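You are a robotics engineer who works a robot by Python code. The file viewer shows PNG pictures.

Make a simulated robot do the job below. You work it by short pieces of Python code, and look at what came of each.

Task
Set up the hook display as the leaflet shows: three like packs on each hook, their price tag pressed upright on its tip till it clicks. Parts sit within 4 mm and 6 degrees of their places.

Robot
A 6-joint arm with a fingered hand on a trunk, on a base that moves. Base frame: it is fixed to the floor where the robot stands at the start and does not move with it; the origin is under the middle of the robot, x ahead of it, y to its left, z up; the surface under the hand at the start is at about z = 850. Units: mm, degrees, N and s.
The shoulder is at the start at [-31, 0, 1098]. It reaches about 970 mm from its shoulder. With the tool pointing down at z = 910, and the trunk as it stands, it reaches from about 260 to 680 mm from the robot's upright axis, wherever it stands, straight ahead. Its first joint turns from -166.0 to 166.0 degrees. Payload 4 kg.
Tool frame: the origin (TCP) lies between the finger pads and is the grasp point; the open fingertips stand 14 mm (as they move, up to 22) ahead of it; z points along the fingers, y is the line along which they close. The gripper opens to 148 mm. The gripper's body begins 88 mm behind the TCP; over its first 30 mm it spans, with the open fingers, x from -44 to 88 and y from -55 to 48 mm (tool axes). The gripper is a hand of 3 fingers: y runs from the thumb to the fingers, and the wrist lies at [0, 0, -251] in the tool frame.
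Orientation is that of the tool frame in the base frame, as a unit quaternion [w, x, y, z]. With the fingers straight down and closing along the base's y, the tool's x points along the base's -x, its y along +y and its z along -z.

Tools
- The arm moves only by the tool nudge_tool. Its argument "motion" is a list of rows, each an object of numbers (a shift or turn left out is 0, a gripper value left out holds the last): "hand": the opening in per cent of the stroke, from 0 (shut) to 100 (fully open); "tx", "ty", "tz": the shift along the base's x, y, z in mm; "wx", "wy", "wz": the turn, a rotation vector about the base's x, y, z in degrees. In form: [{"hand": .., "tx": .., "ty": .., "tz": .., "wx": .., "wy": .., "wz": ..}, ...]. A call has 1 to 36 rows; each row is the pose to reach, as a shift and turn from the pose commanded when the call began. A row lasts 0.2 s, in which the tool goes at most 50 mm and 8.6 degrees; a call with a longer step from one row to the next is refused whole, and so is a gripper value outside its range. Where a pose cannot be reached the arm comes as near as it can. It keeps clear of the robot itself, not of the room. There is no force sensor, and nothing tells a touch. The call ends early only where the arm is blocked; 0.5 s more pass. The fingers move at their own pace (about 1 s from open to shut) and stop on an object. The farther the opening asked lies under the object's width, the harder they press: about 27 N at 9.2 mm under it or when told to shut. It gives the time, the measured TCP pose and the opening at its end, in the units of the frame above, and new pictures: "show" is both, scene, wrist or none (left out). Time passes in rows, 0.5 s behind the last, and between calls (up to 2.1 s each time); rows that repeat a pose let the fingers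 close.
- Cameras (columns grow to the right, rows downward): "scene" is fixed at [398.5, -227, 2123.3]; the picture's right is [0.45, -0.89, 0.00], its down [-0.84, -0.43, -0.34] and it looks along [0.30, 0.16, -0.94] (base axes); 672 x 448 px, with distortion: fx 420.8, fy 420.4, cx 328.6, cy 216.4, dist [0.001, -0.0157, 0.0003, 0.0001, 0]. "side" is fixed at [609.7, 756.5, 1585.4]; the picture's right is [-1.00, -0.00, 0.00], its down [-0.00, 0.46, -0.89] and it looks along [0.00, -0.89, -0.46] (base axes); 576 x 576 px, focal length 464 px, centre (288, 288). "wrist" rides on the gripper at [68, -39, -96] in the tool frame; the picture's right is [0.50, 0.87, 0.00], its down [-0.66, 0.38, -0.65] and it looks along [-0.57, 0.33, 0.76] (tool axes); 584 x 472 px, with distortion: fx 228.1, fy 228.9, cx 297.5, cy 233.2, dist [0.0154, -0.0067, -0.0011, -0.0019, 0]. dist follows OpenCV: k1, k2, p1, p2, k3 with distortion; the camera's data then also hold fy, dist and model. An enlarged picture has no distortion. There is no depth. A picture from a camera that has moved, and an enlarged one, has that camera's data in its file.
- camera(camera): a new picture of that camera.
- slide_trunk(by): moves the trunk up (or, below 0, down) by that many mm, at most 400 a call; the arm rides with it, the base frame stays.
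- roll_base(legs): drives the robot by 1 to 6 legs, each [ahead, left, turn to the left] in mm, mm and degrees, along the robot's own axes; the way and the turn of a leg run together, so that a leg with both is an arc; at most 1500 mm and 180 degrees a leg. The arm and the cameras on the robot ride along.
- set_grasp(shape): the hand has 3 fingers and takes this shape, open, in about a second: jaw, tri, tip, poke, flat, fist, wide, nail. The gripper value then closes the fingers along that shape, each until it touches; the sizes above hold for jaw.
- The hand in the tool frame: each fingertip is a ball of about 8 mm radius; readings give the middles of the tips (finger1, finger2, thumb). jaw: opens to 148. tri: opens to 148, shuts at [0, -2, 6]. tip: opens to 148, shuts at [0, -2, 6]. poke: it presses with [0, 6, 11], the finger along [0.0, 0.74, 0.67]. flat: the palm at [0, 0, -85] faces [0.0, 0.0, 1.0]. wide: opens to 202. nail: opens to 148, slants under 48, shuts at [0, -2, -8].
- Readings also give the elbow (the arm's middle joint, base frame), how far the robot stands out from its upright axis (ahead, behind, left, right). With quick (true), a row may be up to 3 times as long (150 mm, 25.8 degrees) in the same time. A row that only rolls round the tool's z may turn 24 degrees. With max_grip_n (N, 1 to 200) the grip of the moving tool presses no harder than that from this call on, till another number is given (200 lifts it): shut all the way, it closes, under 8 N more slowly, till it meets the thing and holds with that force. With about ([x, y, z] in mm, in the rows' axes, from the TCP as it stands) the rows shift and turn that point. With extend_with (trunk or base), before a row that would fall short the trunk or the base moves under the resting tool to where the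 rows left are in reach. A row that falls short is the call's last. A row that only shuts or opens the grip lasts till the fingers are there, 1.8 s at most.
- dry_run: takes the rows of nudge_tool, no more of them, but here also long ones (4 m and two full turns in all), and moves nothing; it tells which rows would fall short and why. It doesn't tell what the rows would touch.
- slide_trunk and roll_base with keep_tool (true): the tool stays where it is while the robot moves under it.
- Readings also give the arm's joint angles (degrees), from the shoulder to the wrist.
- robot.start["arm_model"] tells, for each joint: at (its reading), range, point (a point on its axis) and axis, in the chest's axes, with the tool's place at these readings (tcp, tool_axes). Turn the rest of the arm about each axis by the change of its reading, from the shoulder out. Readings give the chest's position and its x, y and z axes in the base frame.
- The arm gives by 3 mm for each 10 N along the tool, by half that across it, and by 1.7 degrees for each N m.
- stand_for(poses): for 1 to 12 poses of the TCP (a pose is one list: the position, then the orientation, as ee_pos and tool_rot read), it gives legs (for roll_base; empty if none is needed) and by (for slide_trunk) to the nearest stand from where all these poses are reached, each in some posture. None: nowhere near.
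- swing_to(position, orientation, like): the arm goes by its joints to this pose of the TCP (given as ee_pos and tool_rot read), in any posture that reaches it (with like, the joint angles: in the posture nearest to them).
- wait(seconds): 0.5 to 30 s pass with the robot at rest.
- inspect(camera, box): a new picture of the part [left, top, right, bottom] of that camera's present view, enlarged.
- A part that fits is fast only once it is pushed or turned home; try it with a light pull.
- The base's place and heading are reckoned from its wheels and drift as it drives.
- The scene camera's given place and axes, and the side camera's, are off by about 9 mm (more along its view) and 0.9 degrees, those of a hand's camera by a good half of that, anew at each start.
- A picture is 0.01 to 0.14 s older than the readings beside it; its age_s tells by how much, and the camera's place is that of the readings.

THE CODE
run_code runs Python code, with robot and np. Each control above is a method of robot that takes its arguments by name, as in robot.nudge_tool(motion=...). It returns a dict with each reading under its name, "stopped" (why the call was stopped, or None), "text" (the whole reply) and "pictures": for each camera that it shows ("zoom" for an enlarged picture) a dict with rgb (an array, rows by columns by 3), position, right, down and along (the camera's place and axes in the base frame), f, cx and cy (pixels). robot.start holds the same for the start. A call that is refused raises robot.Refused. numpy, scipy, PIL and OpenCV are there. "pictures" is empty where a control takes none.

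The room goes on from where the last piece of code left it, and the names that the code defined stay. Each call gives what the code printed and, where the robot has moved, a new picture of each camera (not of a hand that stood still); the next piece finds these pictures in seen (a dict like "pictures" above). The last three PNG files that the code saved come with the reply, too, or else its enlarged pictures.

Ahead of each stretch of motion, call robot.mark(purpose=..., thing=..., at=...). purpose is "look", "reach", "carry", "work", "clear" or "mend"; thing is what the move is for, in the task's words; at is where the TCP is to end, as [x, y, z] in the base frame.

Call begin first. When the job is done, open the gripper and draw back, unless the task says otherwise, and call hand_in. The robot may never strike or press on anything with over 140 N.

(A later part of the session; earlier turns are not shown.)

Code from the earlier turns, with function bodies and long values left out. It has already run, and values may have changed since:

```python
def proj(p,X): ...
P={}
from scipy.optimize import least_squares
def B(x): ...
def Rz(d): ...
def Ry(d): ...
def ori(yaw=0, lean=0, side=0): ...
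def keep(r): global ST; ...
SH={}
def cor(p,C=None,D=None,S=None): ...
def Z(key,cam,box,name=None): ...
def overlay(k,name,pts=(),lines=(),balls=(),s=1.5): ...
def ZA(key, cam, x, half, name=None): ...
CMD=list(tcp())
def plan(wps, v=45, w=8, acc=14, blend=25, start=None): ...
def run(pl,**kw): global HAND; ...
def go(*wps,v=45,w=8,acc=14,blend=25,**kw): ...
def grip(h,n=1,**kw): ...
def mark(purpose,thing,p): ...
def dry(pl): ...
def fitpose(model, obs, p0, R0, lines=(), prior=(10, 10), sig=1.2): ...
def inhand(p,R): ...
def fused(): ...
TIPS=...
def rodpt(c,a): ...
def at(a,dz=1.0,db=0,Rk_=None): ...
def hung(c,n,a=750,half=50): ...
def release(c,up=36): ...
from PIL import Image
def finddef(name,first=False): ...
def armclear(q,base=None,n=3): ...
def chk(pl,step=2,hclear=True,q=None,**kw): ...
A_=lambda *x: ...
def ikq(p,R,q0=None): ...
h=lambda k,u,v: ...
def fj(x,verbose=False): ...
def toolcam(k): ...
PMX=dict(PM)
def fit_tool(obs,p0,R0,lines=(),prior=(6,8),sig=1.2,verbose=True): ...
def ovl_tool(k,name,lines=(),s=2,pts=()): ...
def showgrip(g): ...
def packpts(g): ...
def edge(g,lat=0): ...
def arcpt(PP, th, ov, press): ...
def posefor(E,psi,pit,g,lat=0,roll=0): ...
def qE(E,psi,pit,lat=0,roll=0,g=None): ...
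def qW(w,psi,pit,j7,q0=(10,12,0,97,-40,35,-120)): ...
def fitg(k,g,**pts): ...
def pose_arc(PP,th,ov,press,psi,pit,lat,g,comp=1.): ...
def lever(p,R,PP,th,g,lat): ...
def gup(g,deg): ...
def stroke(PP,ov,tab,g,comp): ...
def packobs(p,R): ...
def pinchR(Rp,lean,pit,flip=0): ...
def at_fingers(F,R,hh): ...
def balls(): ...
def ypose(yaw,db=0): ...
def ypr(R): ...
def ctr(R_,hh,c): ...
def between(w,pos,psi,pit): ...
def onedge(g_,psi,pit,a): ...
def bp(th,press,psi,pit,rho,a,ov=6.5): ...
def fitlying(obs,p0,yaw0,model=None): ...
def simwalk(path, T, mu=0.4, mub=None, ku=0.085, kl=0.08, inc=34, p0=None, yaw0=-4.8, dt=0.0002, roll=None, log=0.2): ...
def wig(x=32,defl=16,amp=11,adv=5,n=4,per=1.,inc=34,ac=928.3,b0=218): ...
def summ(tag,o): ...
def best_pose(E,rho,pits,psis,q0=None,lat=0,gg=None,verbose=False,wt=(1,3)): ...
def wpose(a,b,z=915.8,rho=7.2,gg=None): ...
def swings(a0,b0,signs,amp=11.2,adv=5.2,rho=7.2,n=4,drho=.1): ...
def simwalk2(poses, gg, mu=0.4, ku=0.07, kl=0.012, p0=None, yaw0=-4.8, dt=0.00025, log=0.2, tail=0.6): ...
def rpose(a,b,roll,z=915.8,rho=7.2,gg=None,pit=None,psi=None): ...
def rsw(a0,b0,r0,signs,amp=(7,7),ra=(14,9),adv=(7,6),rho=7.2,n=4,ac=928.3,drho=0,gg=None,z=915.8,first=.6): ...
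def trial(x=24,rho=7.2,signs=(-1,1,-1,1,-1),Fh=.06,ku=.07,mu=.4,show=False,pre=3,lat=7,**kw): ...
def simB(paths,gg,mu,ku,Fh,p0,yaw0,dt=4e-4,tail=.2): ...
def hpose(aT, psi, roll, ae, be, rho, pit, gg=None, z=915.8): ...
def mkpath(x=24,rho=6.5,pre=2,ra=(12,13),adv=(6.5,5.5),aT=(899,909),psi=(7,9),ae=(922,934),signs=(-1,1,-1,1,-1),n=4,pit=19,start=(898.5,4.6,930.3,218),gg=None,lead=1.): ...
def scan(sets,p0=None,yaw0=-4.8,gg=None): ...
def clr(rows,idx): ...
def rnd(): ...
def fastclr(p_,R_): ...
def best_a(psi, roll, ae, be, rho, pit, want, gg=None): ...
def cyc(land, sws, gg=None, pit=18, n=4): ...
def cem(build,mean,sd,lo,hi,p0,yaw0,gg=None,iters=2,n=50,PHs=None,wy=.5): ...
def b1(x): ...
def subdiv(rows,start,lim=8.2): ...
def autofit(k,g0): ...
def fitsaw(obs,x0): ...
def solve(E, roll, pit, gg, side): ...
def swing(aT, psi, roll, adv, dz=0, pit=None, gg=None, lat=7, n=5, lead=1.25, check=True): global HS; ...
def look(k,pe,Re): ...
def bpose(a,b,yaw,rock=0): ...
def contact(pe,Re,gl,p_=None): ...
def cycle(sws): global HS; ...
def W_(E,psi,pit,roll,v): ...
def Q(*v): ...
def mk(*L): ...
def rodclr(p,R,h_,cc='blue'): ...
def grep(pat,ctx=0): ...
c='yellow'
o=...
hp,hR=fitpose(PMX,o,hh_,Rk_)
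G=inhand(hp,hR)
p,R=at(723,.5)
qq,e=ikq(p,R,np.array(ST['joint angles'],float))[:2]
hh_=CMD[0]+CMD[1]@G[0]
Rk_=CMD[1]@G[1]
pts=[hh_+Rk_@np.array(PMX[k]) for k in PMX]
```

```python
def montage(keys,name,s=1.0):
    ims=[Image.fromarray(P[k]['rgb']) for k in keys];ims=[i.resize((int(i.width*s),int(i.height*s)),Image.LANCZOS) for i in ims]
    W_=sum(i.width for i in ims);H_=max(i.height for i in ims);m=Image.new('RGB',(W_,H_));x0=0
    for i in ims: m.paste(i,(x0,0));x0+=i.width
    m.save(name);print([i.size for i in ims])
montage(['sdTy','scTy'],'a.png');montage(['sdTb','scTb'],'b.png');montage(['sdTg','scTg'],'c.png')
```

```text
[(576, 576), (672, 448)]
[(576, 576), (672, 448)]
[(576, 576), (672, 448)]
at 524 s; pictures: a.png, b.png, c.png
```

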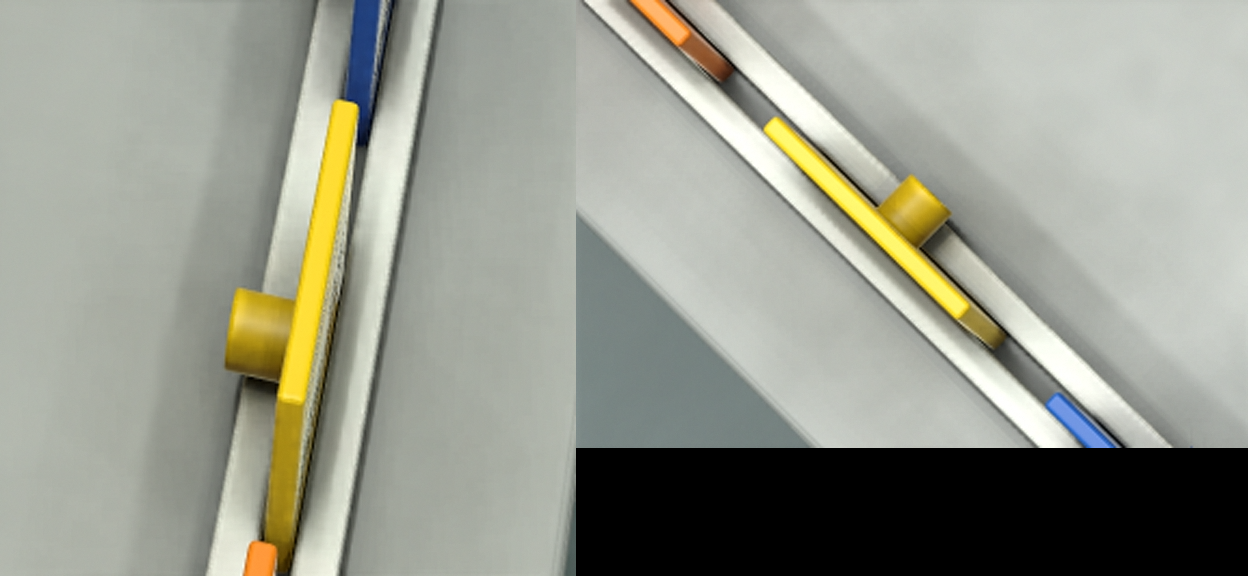

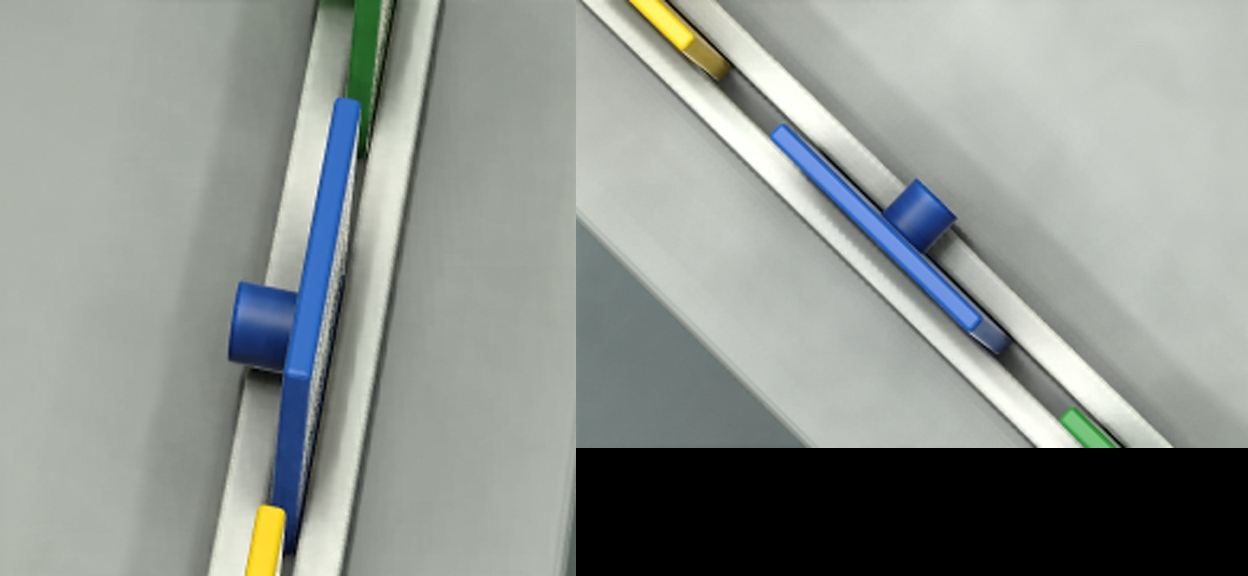

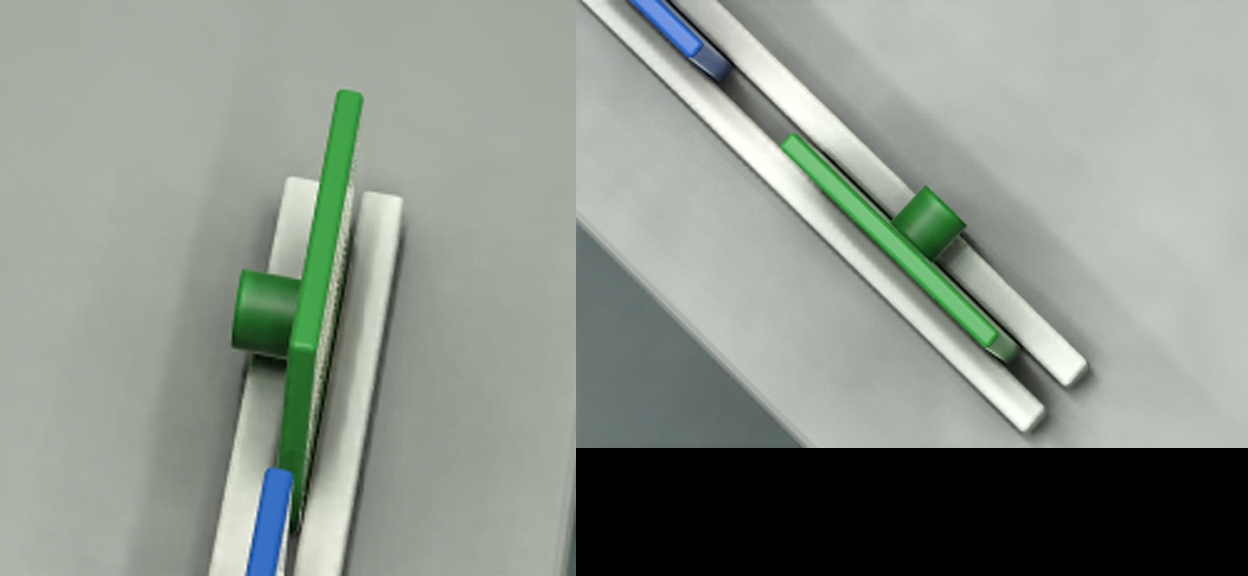

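```python
TO={'orange':mk(('sdTo',2,dict(TL=(576,836),TR=(695,190),SE=(464,655))),('scTo',2,dict(TL=(391,247),TR=(770,616),BR=(853,686),SE=(718,392)))),
'yellow':mk(('sdTy',1,dict(TL=(290,398),TR=(346,102),SE=(232.5,327.5))),('scTy',1,dict(TL=(195,123),TR=(388,312),BR=(423,342),SE=(355.5,193.5)))),
'blue':mk(('sdTb',1,dict(TL=(296,373),TR=(348,100),BL=(284,552),SE=(234.5,320.5))),('scTb',1,dict(TL=(201,130),TR=(400,324),BR=(429,348),SE=(361.5,198)))),
'green':mk(('sdTg',1,dict(TL=(302,346),TR=(350,92),SE=(237.5,307.5))),('scTg',1,dict(TL=(212,139),TR=(416,341),BR=(438,357),SE=(370,204.5))))}
cols=list(TO)
def tagmodel(W_,H_,zs,ls): return dict(TL=(0,W_/2,H_/2),TR=(0,-W_/2,H_/2),BL=(0,W_/2,-H_/2),BR=(0,-W_/2,-H_/2),SE=(ls,0,zs))
def f_(x):
    Mo=tagmodel(*x[:4]);r=[]
    for i,cc in enumerate(cols):
        a,b,z,le,yw=x[4+5*i:9+5*i];R=Rz(yw)@Ry(le);p=A_(a,b,z);r.append([le/2,yw/1,(z-x[1]/2-850)/1.])
        for k,L in TO[cc].items():
            for pic,u,v in L: r.append((proj(cor(P[pic]),B(p+R@A_(*Mo[k])))[0]-[u+.5,v+.5])/1.5)
    return np.concatenate(r)
s=least_squares(f_,[57,34,0,12]+sum([[425,b,867,0,0] for b in (340,260,182,105)],[]),loss='soft_l1')
print(np.round(s.x[:4],1));print(np.round(s.x[4:].reshape(4,5),1),np.sqrt(np.mean(s.fun**2))*1.5)
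TAG={cc:s.x[4+5*i:9+5*i].copy() for i,cc in enumerate(cols)};TD=s.x[:4].copy()
```

```text
[54.9 35.  -2.7 11.6]
[[423.4 343.4 868.1   0.5   0.1]
 [423.3 263.4 868.1   0.6  -0.1]
 [423.2 183.5 868.    0.6   0.1]
 [423.3 103.7 868.1   0.4  -0.2]] 0.8011135511112262
at 524 s; pictures: none, as the robot has not moved
```

```python
def taglines(p,R,W_=55.5,H_=35.5,t=4,zs=-2.7,ls=11.8,rs=5.7,rb=2.6):
    L=[];C=lambda x,y,z:p+R@A_(x,y,z)
    for sx in(-1,1): L.append([C(sx*t/2,y*W_/2,z*H_/2) for y,z in((1,1),(-1,1),(-1,-1),(1,-1),(1,1))])
    for y in(-1,1):
        for z in(-1,1): L.append([C(-t/2,y*W_/2,z*H_/2),C(t/2,y*W_/2,z*H_/2)])
    th=np.linspace(0,2*np.pi,30)
    for x,r_ in((t/2,rs),(ls,rs),(ls,rb)): L.append([C(x,r_*np.cos(a),zs+r_*np.sin(a)) for a in th])
    return L
def tagpose(cc): a,b,z,le,yw=TAG[cc];return A_(a,b,z),Rz(yw)@Ry(le)
allL=sum([taglines(*tagpose(cc)) for cc in cols],[])
overlay('w138t','a.png',lines=allL,s=2);overlay('w138u','b.png',lines=allL,s=2);overlay('w145','c.png',lines=allL,s=2)
print([ (k,P[k].get('shot') in SH) for k in ['w138t','w138u','w137t','w137u','w61t','w72t','w75t']])
```

```text
[('w138t', False), ('w138u', False), ('w137t', False), ('w137u', False), ('w61t', False), ('w72t', False), ('w75t', False)]
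at 524 s; pictures: a.png, b.png, c.png
```

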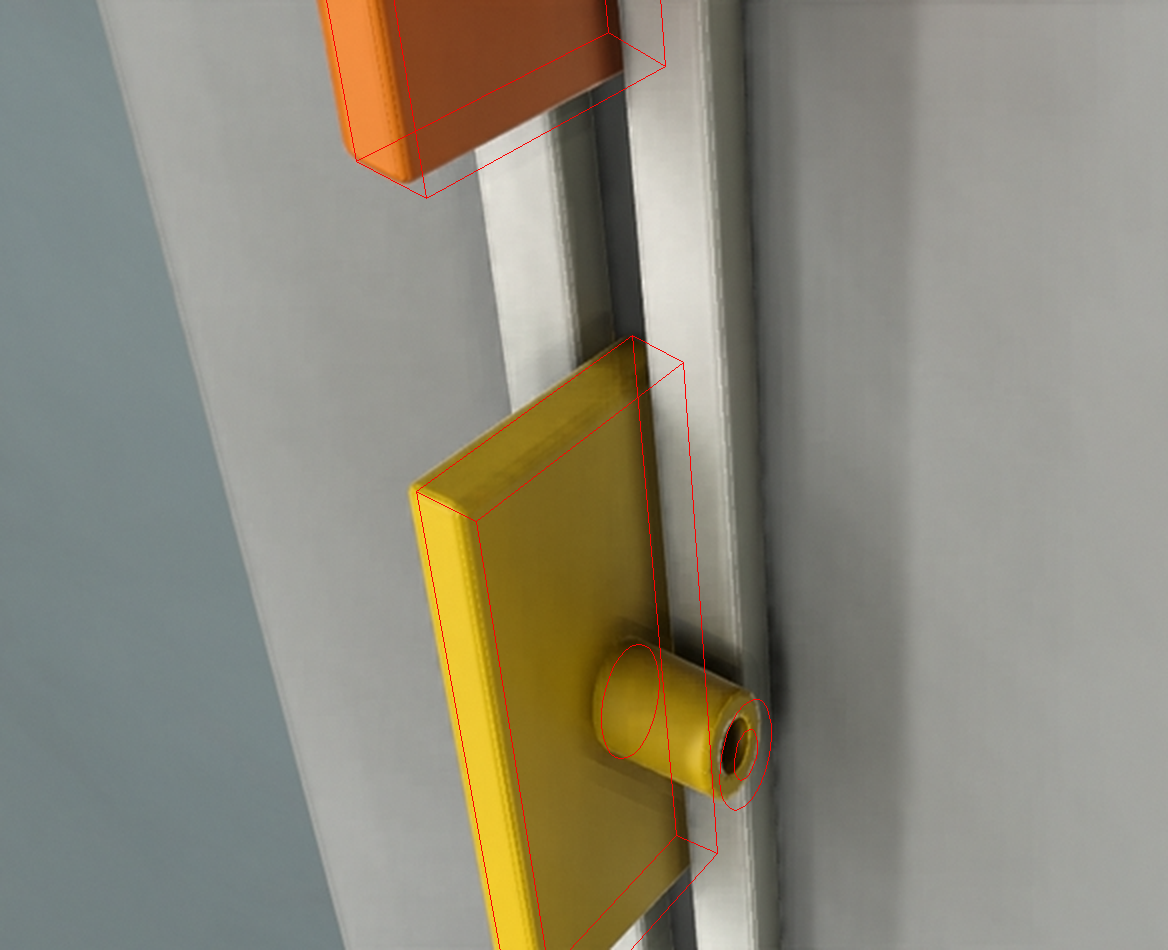

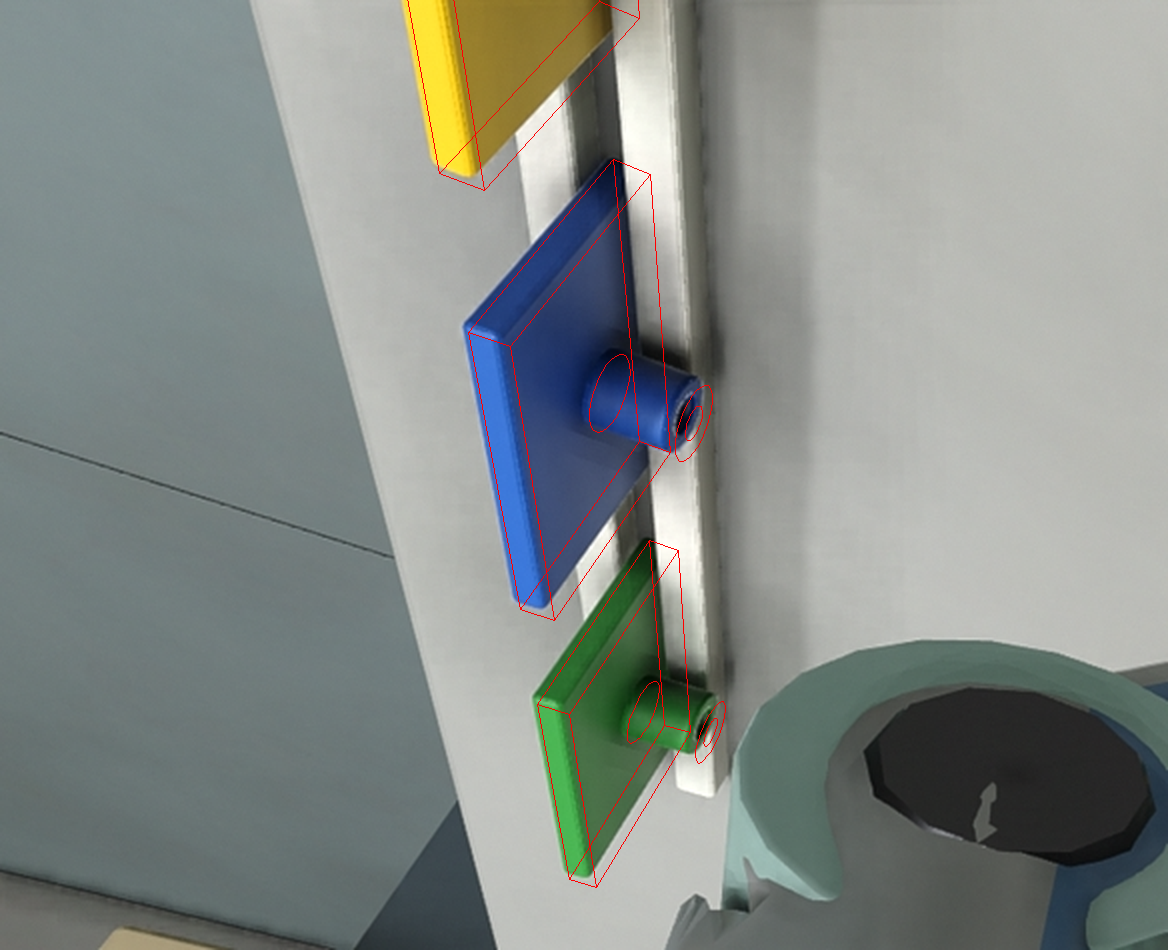

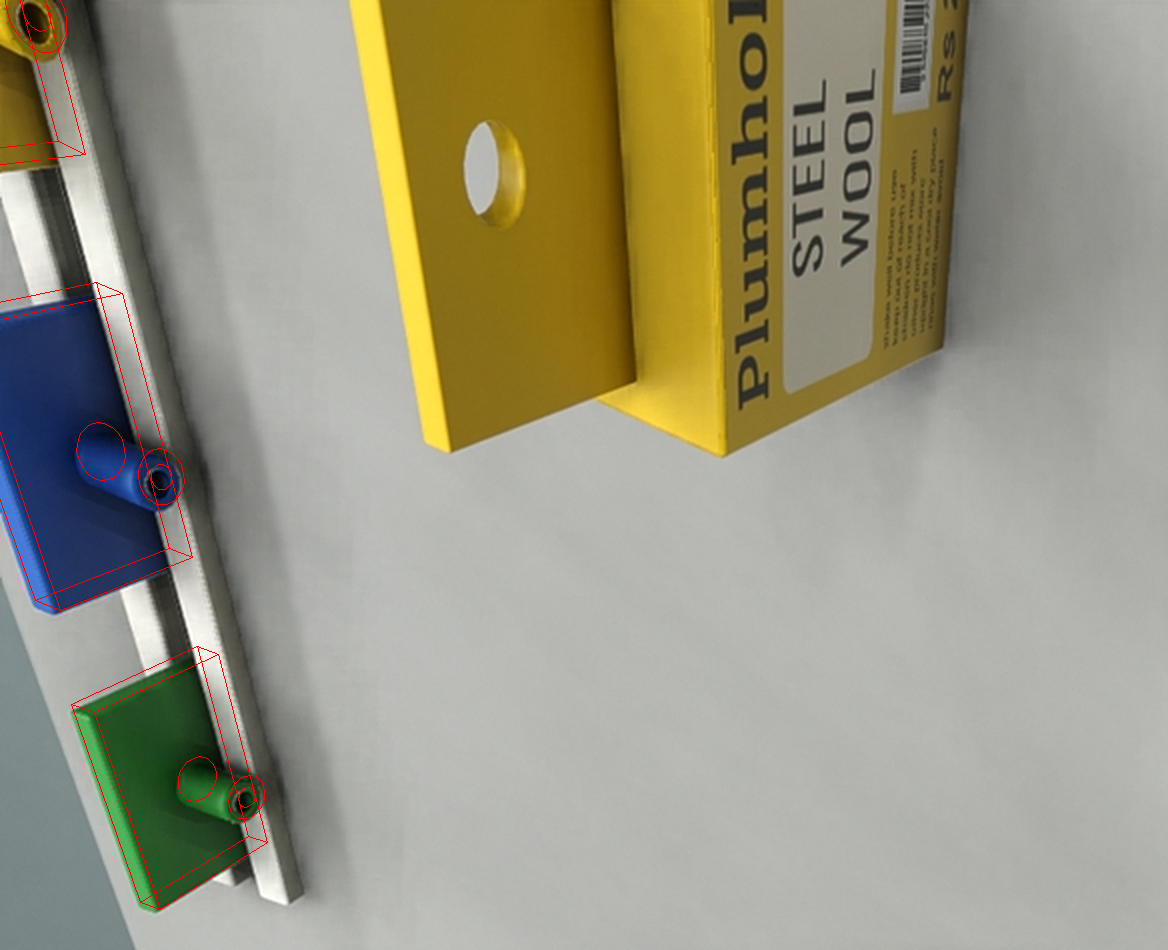

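```python
def tri2(*obs):
    A=np.zeros((3,3));b=np.zeros(3);Ls=[]
    s=least_squares(lambda x:np.concatenate([proj(cor(P[k]),B(x))[0]-[u+.5,v+.5] for k,u,v in obs]),A_(425,100,860));return np.round(s.x,1),np.round(np.abs(s.fun).max(),1)
overlay('sdTg','a.png',s=2);overlay('scTg','b.png',s=2)
print('rear outer',tri2(('sdTg',286,177),('scTg',511,366)))
print('front outer',tri2(('sdTg',403,198),('scTg',450,432)))
print('front inner',tri2(('sdTg',364,192),('scTg',469,412)))
print(finddef('handpts2')[-1][1])
```

```text
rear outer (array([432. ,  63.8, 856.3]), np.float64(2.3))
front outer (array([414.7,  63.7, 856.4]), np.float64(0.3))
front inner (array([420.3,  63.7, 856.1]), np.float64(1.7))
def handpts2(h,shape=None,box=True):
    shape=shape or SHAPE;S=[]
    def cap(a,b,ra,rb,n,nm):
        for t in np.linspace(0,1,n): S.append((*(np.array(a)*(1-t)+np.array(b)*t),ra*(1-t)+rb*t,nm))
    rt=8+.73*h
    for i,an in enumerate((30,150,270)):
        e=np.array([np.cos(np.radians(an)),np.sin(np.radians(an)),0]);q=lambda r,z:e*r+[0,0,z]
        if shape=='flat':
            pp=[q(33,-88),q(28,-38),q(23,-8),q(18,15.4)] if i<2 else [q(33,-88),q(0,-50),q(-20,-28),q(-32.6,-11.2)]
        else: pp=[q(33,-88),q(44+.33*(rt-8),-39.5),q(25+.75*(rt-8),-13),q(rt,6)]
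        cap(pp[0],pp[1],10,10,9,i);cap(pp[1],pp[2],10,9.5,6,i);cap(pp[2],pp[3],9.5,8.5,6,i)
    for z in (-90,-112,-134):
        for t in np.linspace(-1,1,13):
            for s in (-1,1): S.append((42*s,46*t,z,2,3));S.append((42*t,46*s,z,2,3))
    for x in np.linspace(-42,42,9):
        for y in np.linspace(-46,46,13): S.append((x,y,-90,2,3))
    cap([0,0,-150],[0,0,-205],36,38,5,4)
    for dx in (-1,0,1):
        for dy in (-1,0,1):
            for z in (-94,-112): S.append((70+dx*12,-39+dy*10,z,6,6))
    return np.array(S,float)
at 524 s; pictures: a.png, b.png
```

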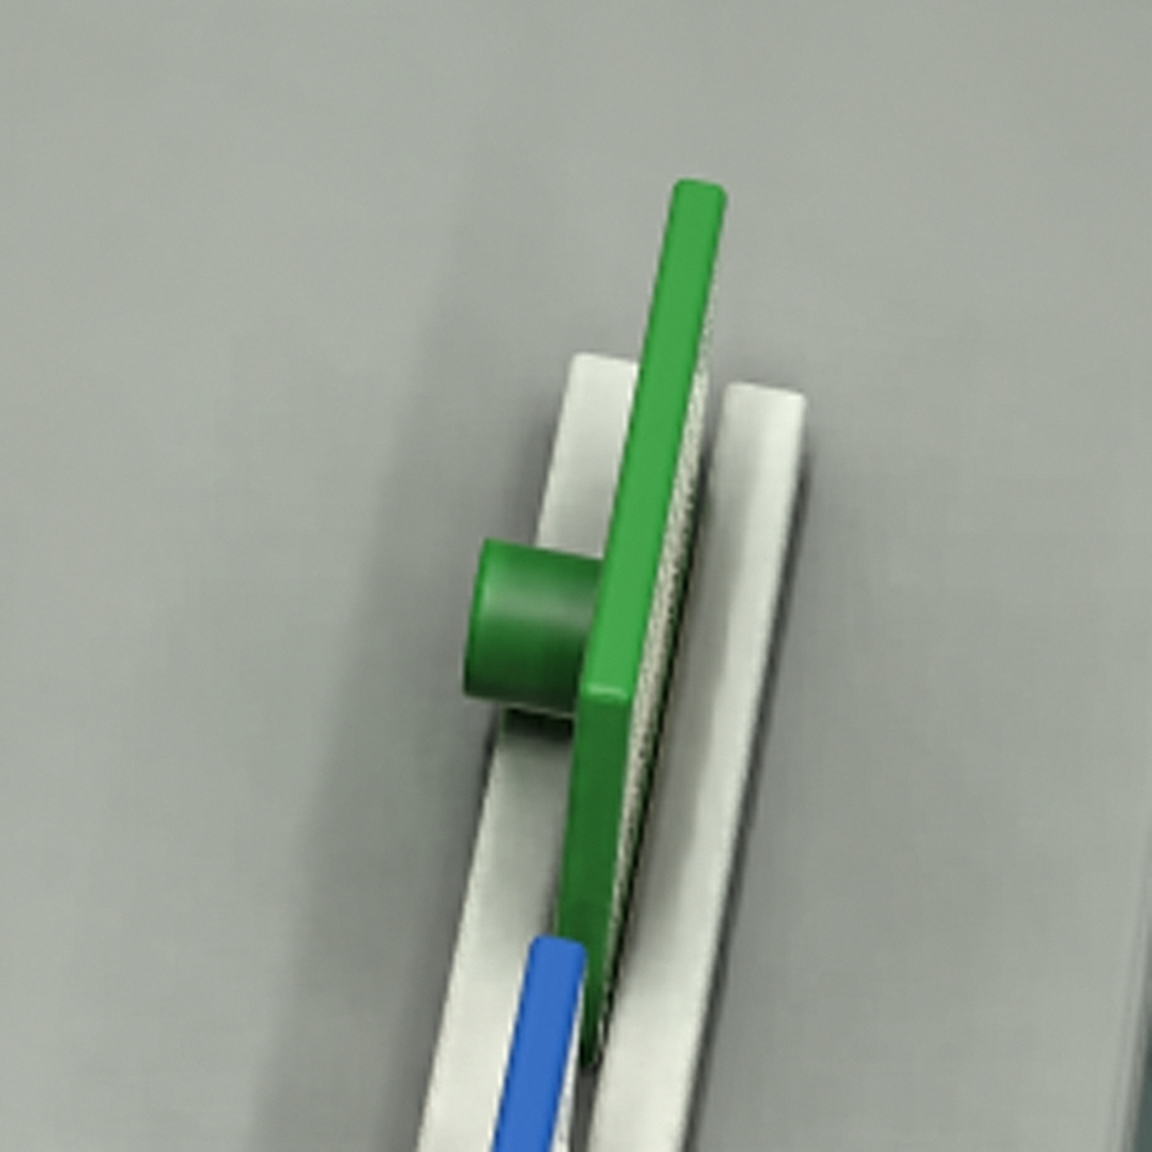

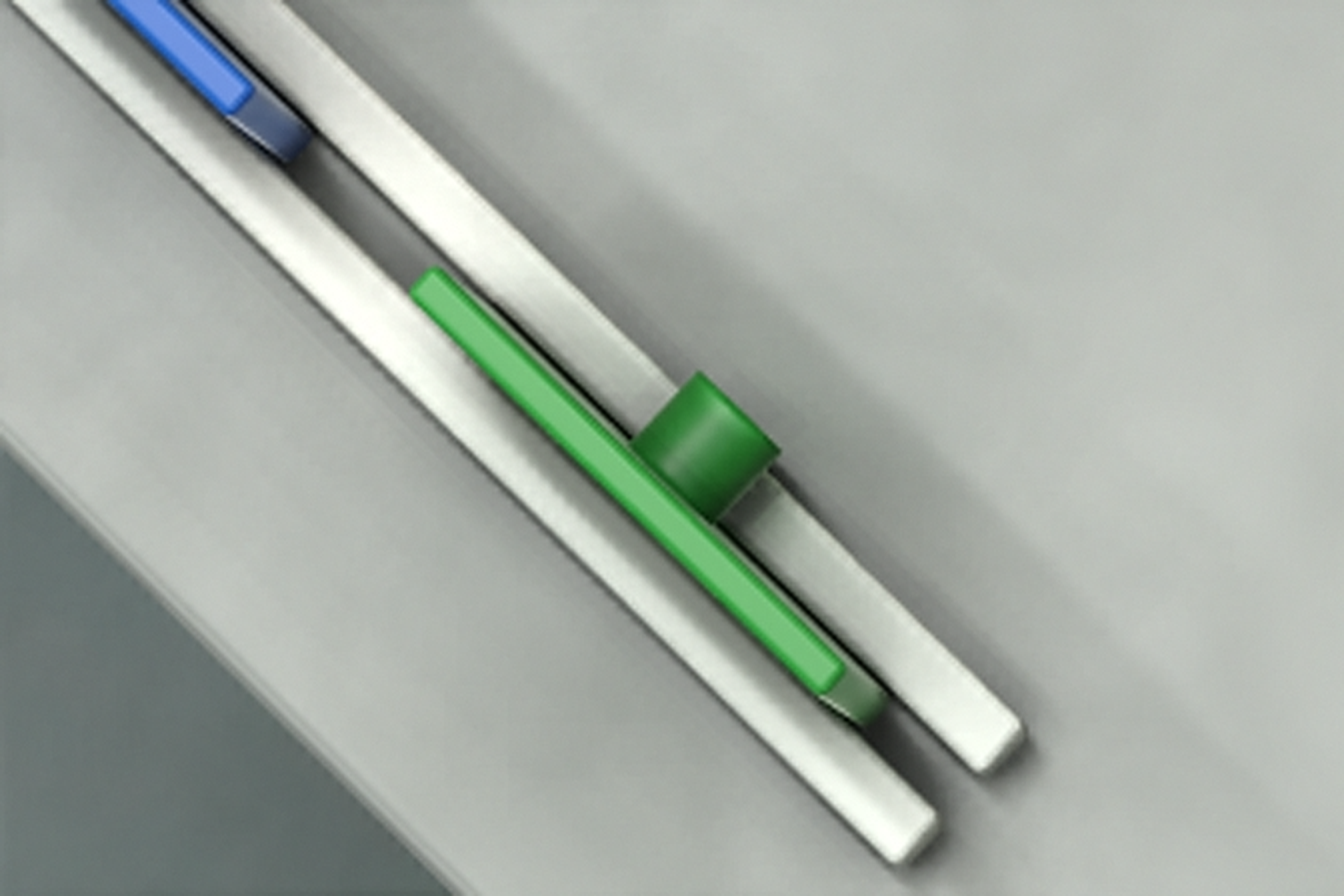

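```python
def tag_grasp(cc): a,b,z,le,yw=TAG[cc];return A_(a+1.9,b,874.0),ori(-90)
pg,Rg=tag_grasp('green')
q=np.array(ST['joint angles'],float)
for cc in cols:
    p_,R_=tag_grasp(cc);qq,e=ikq(p_,R_,Q(0,10,120,0,50,0))[:2];print(cc,np.round(qq),round(e,2),armclear(qq,n=2)[:1])
st=(CMD[0]+[-5,-5,36],CMD[1])
wp=[(A_(640,-40,1132),None,16),(A_(470,85,1000),Rg,22),(pg+[1.5,0,60],Rg,22,30),(pg+[1.5,0,22],Rg,22,14),(pg+[.8,0,7],Rg,22,7),(pg+[.5,0,1.8],Rg,22,3)]
pl=plan(wp,v=45,acc=11,blend=40,start=st);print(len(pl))
chk(pl,3,skip=())
print(finddef('dry')[-1][1])
dry([(st[0],st[1],12.)]+pl)
```

```text
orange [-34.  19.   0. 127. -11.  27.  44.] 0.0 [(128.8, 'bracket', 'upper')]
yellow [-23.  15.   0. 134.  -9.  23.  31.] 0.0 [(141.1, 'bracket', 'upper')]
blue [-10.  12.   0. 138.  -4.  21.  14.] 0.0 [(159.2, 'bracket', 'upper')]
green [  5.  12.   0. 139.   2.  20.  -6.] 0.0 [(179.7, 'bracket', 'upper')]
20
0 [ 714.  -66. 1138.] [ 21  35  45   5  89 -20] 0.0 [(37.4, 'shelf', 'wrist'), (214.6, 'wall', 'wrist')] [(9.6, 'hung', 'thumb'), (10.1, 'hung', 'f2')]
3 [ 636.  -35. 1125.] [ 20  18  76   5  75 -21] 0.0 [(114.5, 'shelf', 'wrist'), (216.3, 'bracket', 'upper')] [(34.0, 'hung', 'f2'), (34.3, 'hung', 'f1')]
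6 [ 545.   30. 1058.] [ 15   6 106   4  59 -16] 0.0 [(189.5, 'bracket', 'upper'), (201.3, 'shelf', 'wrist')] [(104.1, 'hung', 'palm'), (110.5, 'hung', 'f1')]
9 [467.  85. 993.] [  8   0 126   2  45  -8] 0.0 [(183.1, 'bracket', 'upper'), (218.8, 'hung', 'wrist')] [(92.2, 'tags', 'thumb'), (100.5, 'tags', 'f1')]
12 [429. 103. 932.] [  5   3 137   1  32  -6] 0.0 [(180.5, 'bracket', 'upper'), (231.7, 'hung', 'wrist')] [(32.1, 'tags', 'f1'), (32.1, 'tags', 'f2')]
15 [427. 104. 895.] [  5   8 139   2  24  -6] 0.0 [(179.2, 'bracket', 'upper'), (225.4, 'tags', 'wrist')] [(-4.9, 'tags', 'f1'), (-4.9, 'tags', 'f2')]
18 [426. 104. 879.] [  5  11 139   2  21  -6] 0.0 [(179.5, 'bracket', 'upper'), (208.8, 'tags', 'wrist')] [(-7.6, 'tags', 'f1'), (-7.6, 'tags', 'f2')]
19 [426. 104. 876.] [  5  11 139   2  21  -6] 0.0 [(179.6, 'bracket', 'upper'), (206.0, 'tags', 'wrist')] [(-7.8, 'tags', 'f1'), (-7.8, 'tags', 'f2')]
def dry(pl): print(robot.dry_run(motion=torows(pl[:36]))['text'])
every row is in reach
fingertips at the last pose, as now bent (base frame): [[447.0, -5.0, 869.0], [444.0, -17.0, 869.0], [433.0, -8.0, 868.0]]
at 524 s; pictures: scene, wrist, side
```

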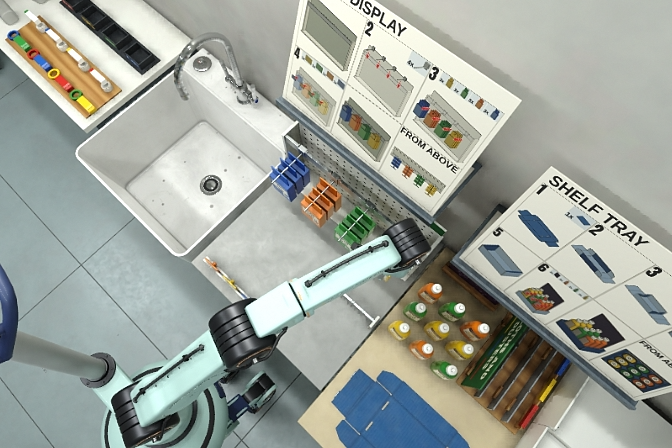

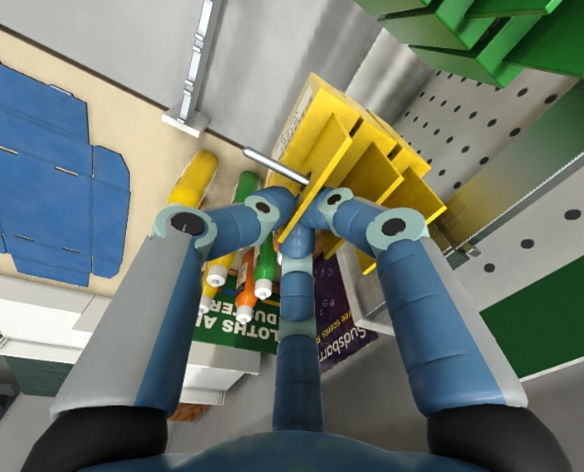

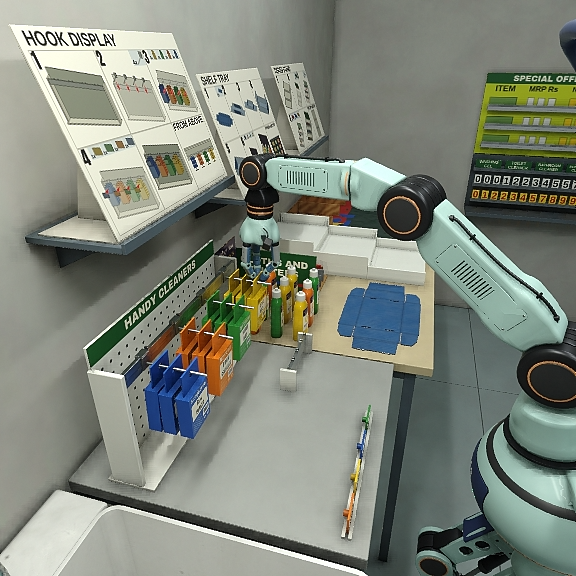

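```python
release('yellow')
mark('reach','green price tag',pg)
wp[-1]=(pg+[.8,0,2.8],Rg,22,3)
go(*wp,v=45,acc=11,blend=40)
f=fused()
Z('w152','wrist',[190,110,410,290]);overlay('w152','b.png',lines=taglines(*tagpose('green')),s=2)
ZA('sd152','side',tagpose('green')[0]+[0,0,5],45);overlay('sd152','a.png',lines=taglines(*tagpose('green')),balls=balls(),s=1.5)
```

```text
t 525.3 rows 6 tcp [ 723.6   -69.55 1135.5 ] err [ 2.18 -1.24 -2.65] [ 0.15 -0.23 -0.05] gap 17.6 tips [[14.0, 8.1, 6.2], [-14.3, 7.9, 5.7], [-0.2, -17.6, 5.6]] q [ 21.  38.   0.  41.   6.  91. -20.]
t 530.1 rows 20 tcp [428.39 104.58 874.8 ] err [ 2.43  0.88 -2.  ] [ 0.    0.   -0.01] gap 32.5 tips [[21.3, 11.7, 5.7], [-21.0, 12.4, 5.8], [0.0, -24.3, 6.2]] q [  5.  12.   0. 138.   2.  21.  -6.]
read-CMD [ 2.43  0.88 -2.  ] cam-CMD [ 3.   -0.22 -1.6 ]
at 531 s; pictures: scene, wrist, side, b.png, a.png
```

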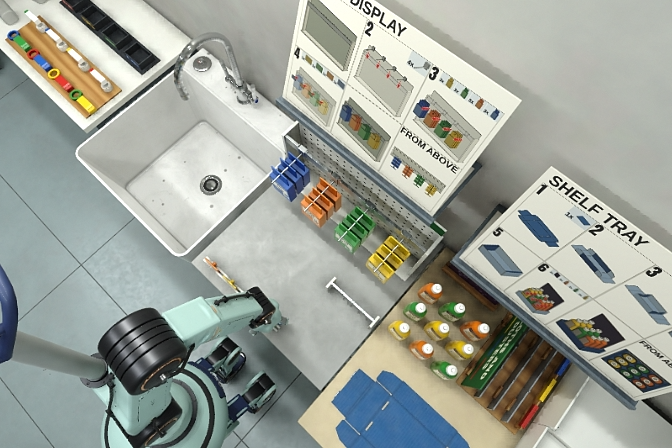

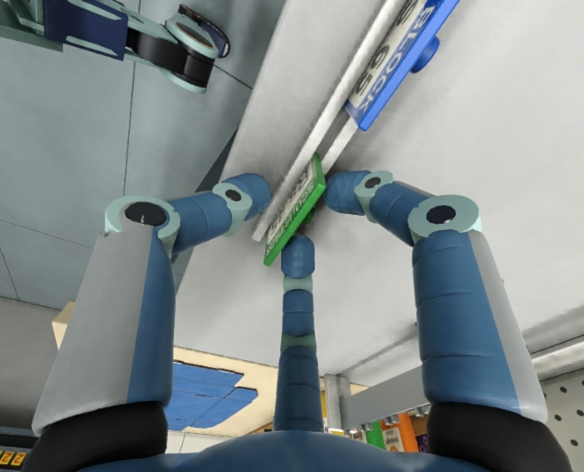

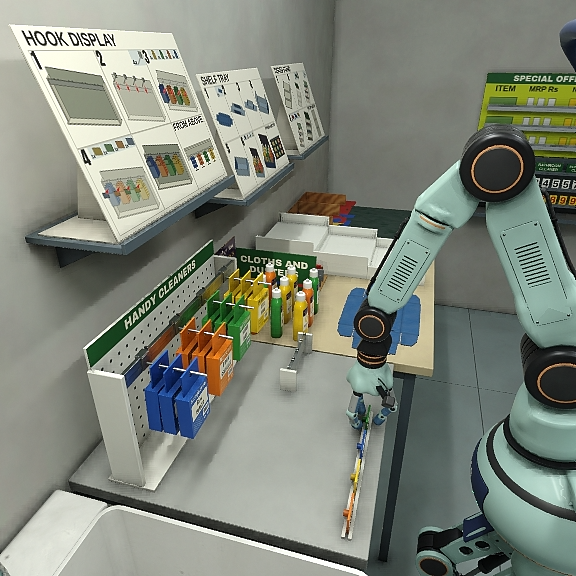

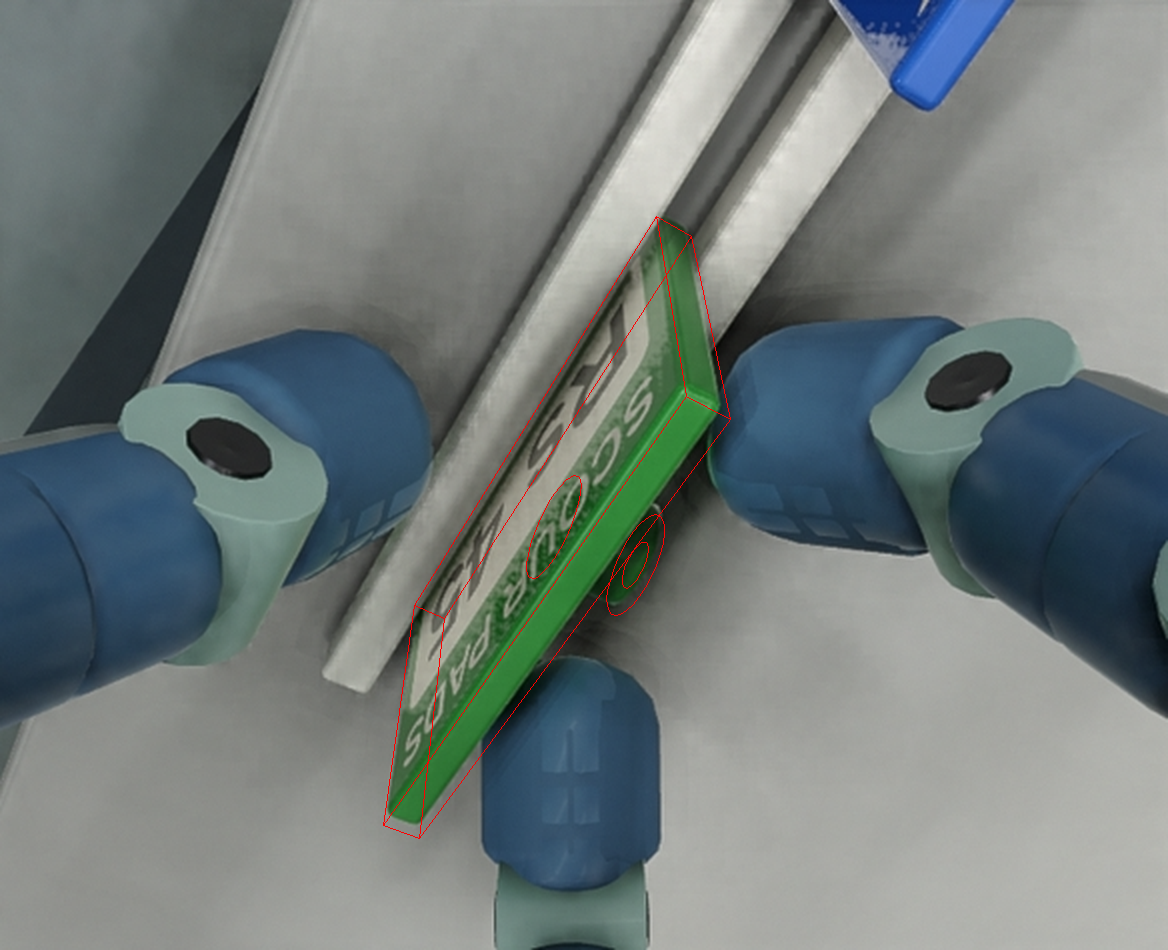

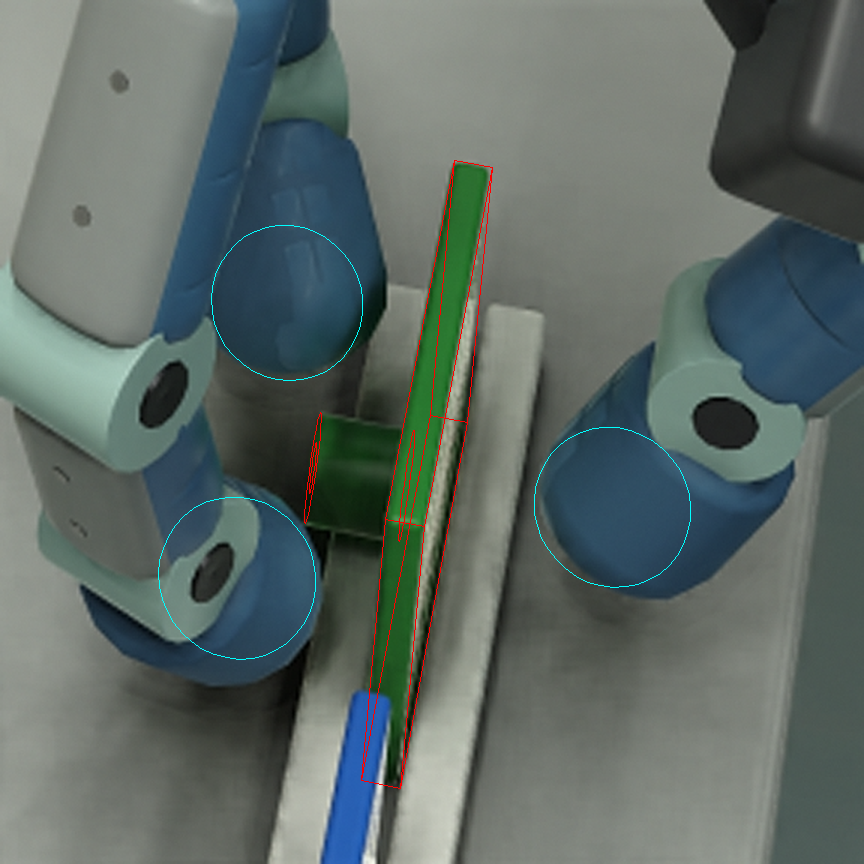

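```python
hung('yellow',152)
import shutil;shutil.copy('a.png','h1.png');shutil.copy('c.png','h2.png')
R=CMD[1].copy()
run([(CMD[0]+[-3.0,-.2,-.8],R,22.)])
f=fused()
grip(0,n=3,max_grip_n=22)
Z('w153','wrist',[190,110,410,290]);overlay('w153','b.png',lines=taglines(*tagpose('green')),s=2)
ZA('sd153','side',tagpose('green')[0]+[0,0,5],45);overlay('sd153','a.png',lines=taglines(*tagpose('green')),balls=balls(),s=1.5)
Image.open('h2.png').save('c.png')
```

```text
t 531.4 rows 1 tcp [424.96 103.47 875.7 ] err [ 2.   -0.02 -0.3 ] [ 0.    0.   -0.08] gap 32.5 tips [[21.3, 11.7, 5.7], [-21.0, 12.4, 5.8], [0.0, -24.3, 6.2]] q [  5.  12.   0. 139.   2.  21.  -6.]
read-CMD [ 2.   -0.02 -0.3 ] cam-CMD [ 2.73 -1.32 -0.3 ]
t 533.2 rows 3 tcp [424.81 103.23 874.2 ] err [ 1.85 -0.27 -1.8 ] [ 0.09 -0.07 -0.08] gap 7.7 tips [[9.6, 5.6, 5.1], [-9.9, 6.2, 5.6], [-0.2, -7.5, 4.7]] q [  5.  12.   0. 139.   2.  20.  -6.]
at 533 s; pictures: scene, wrist, side, b.png, a.png, c.png
```

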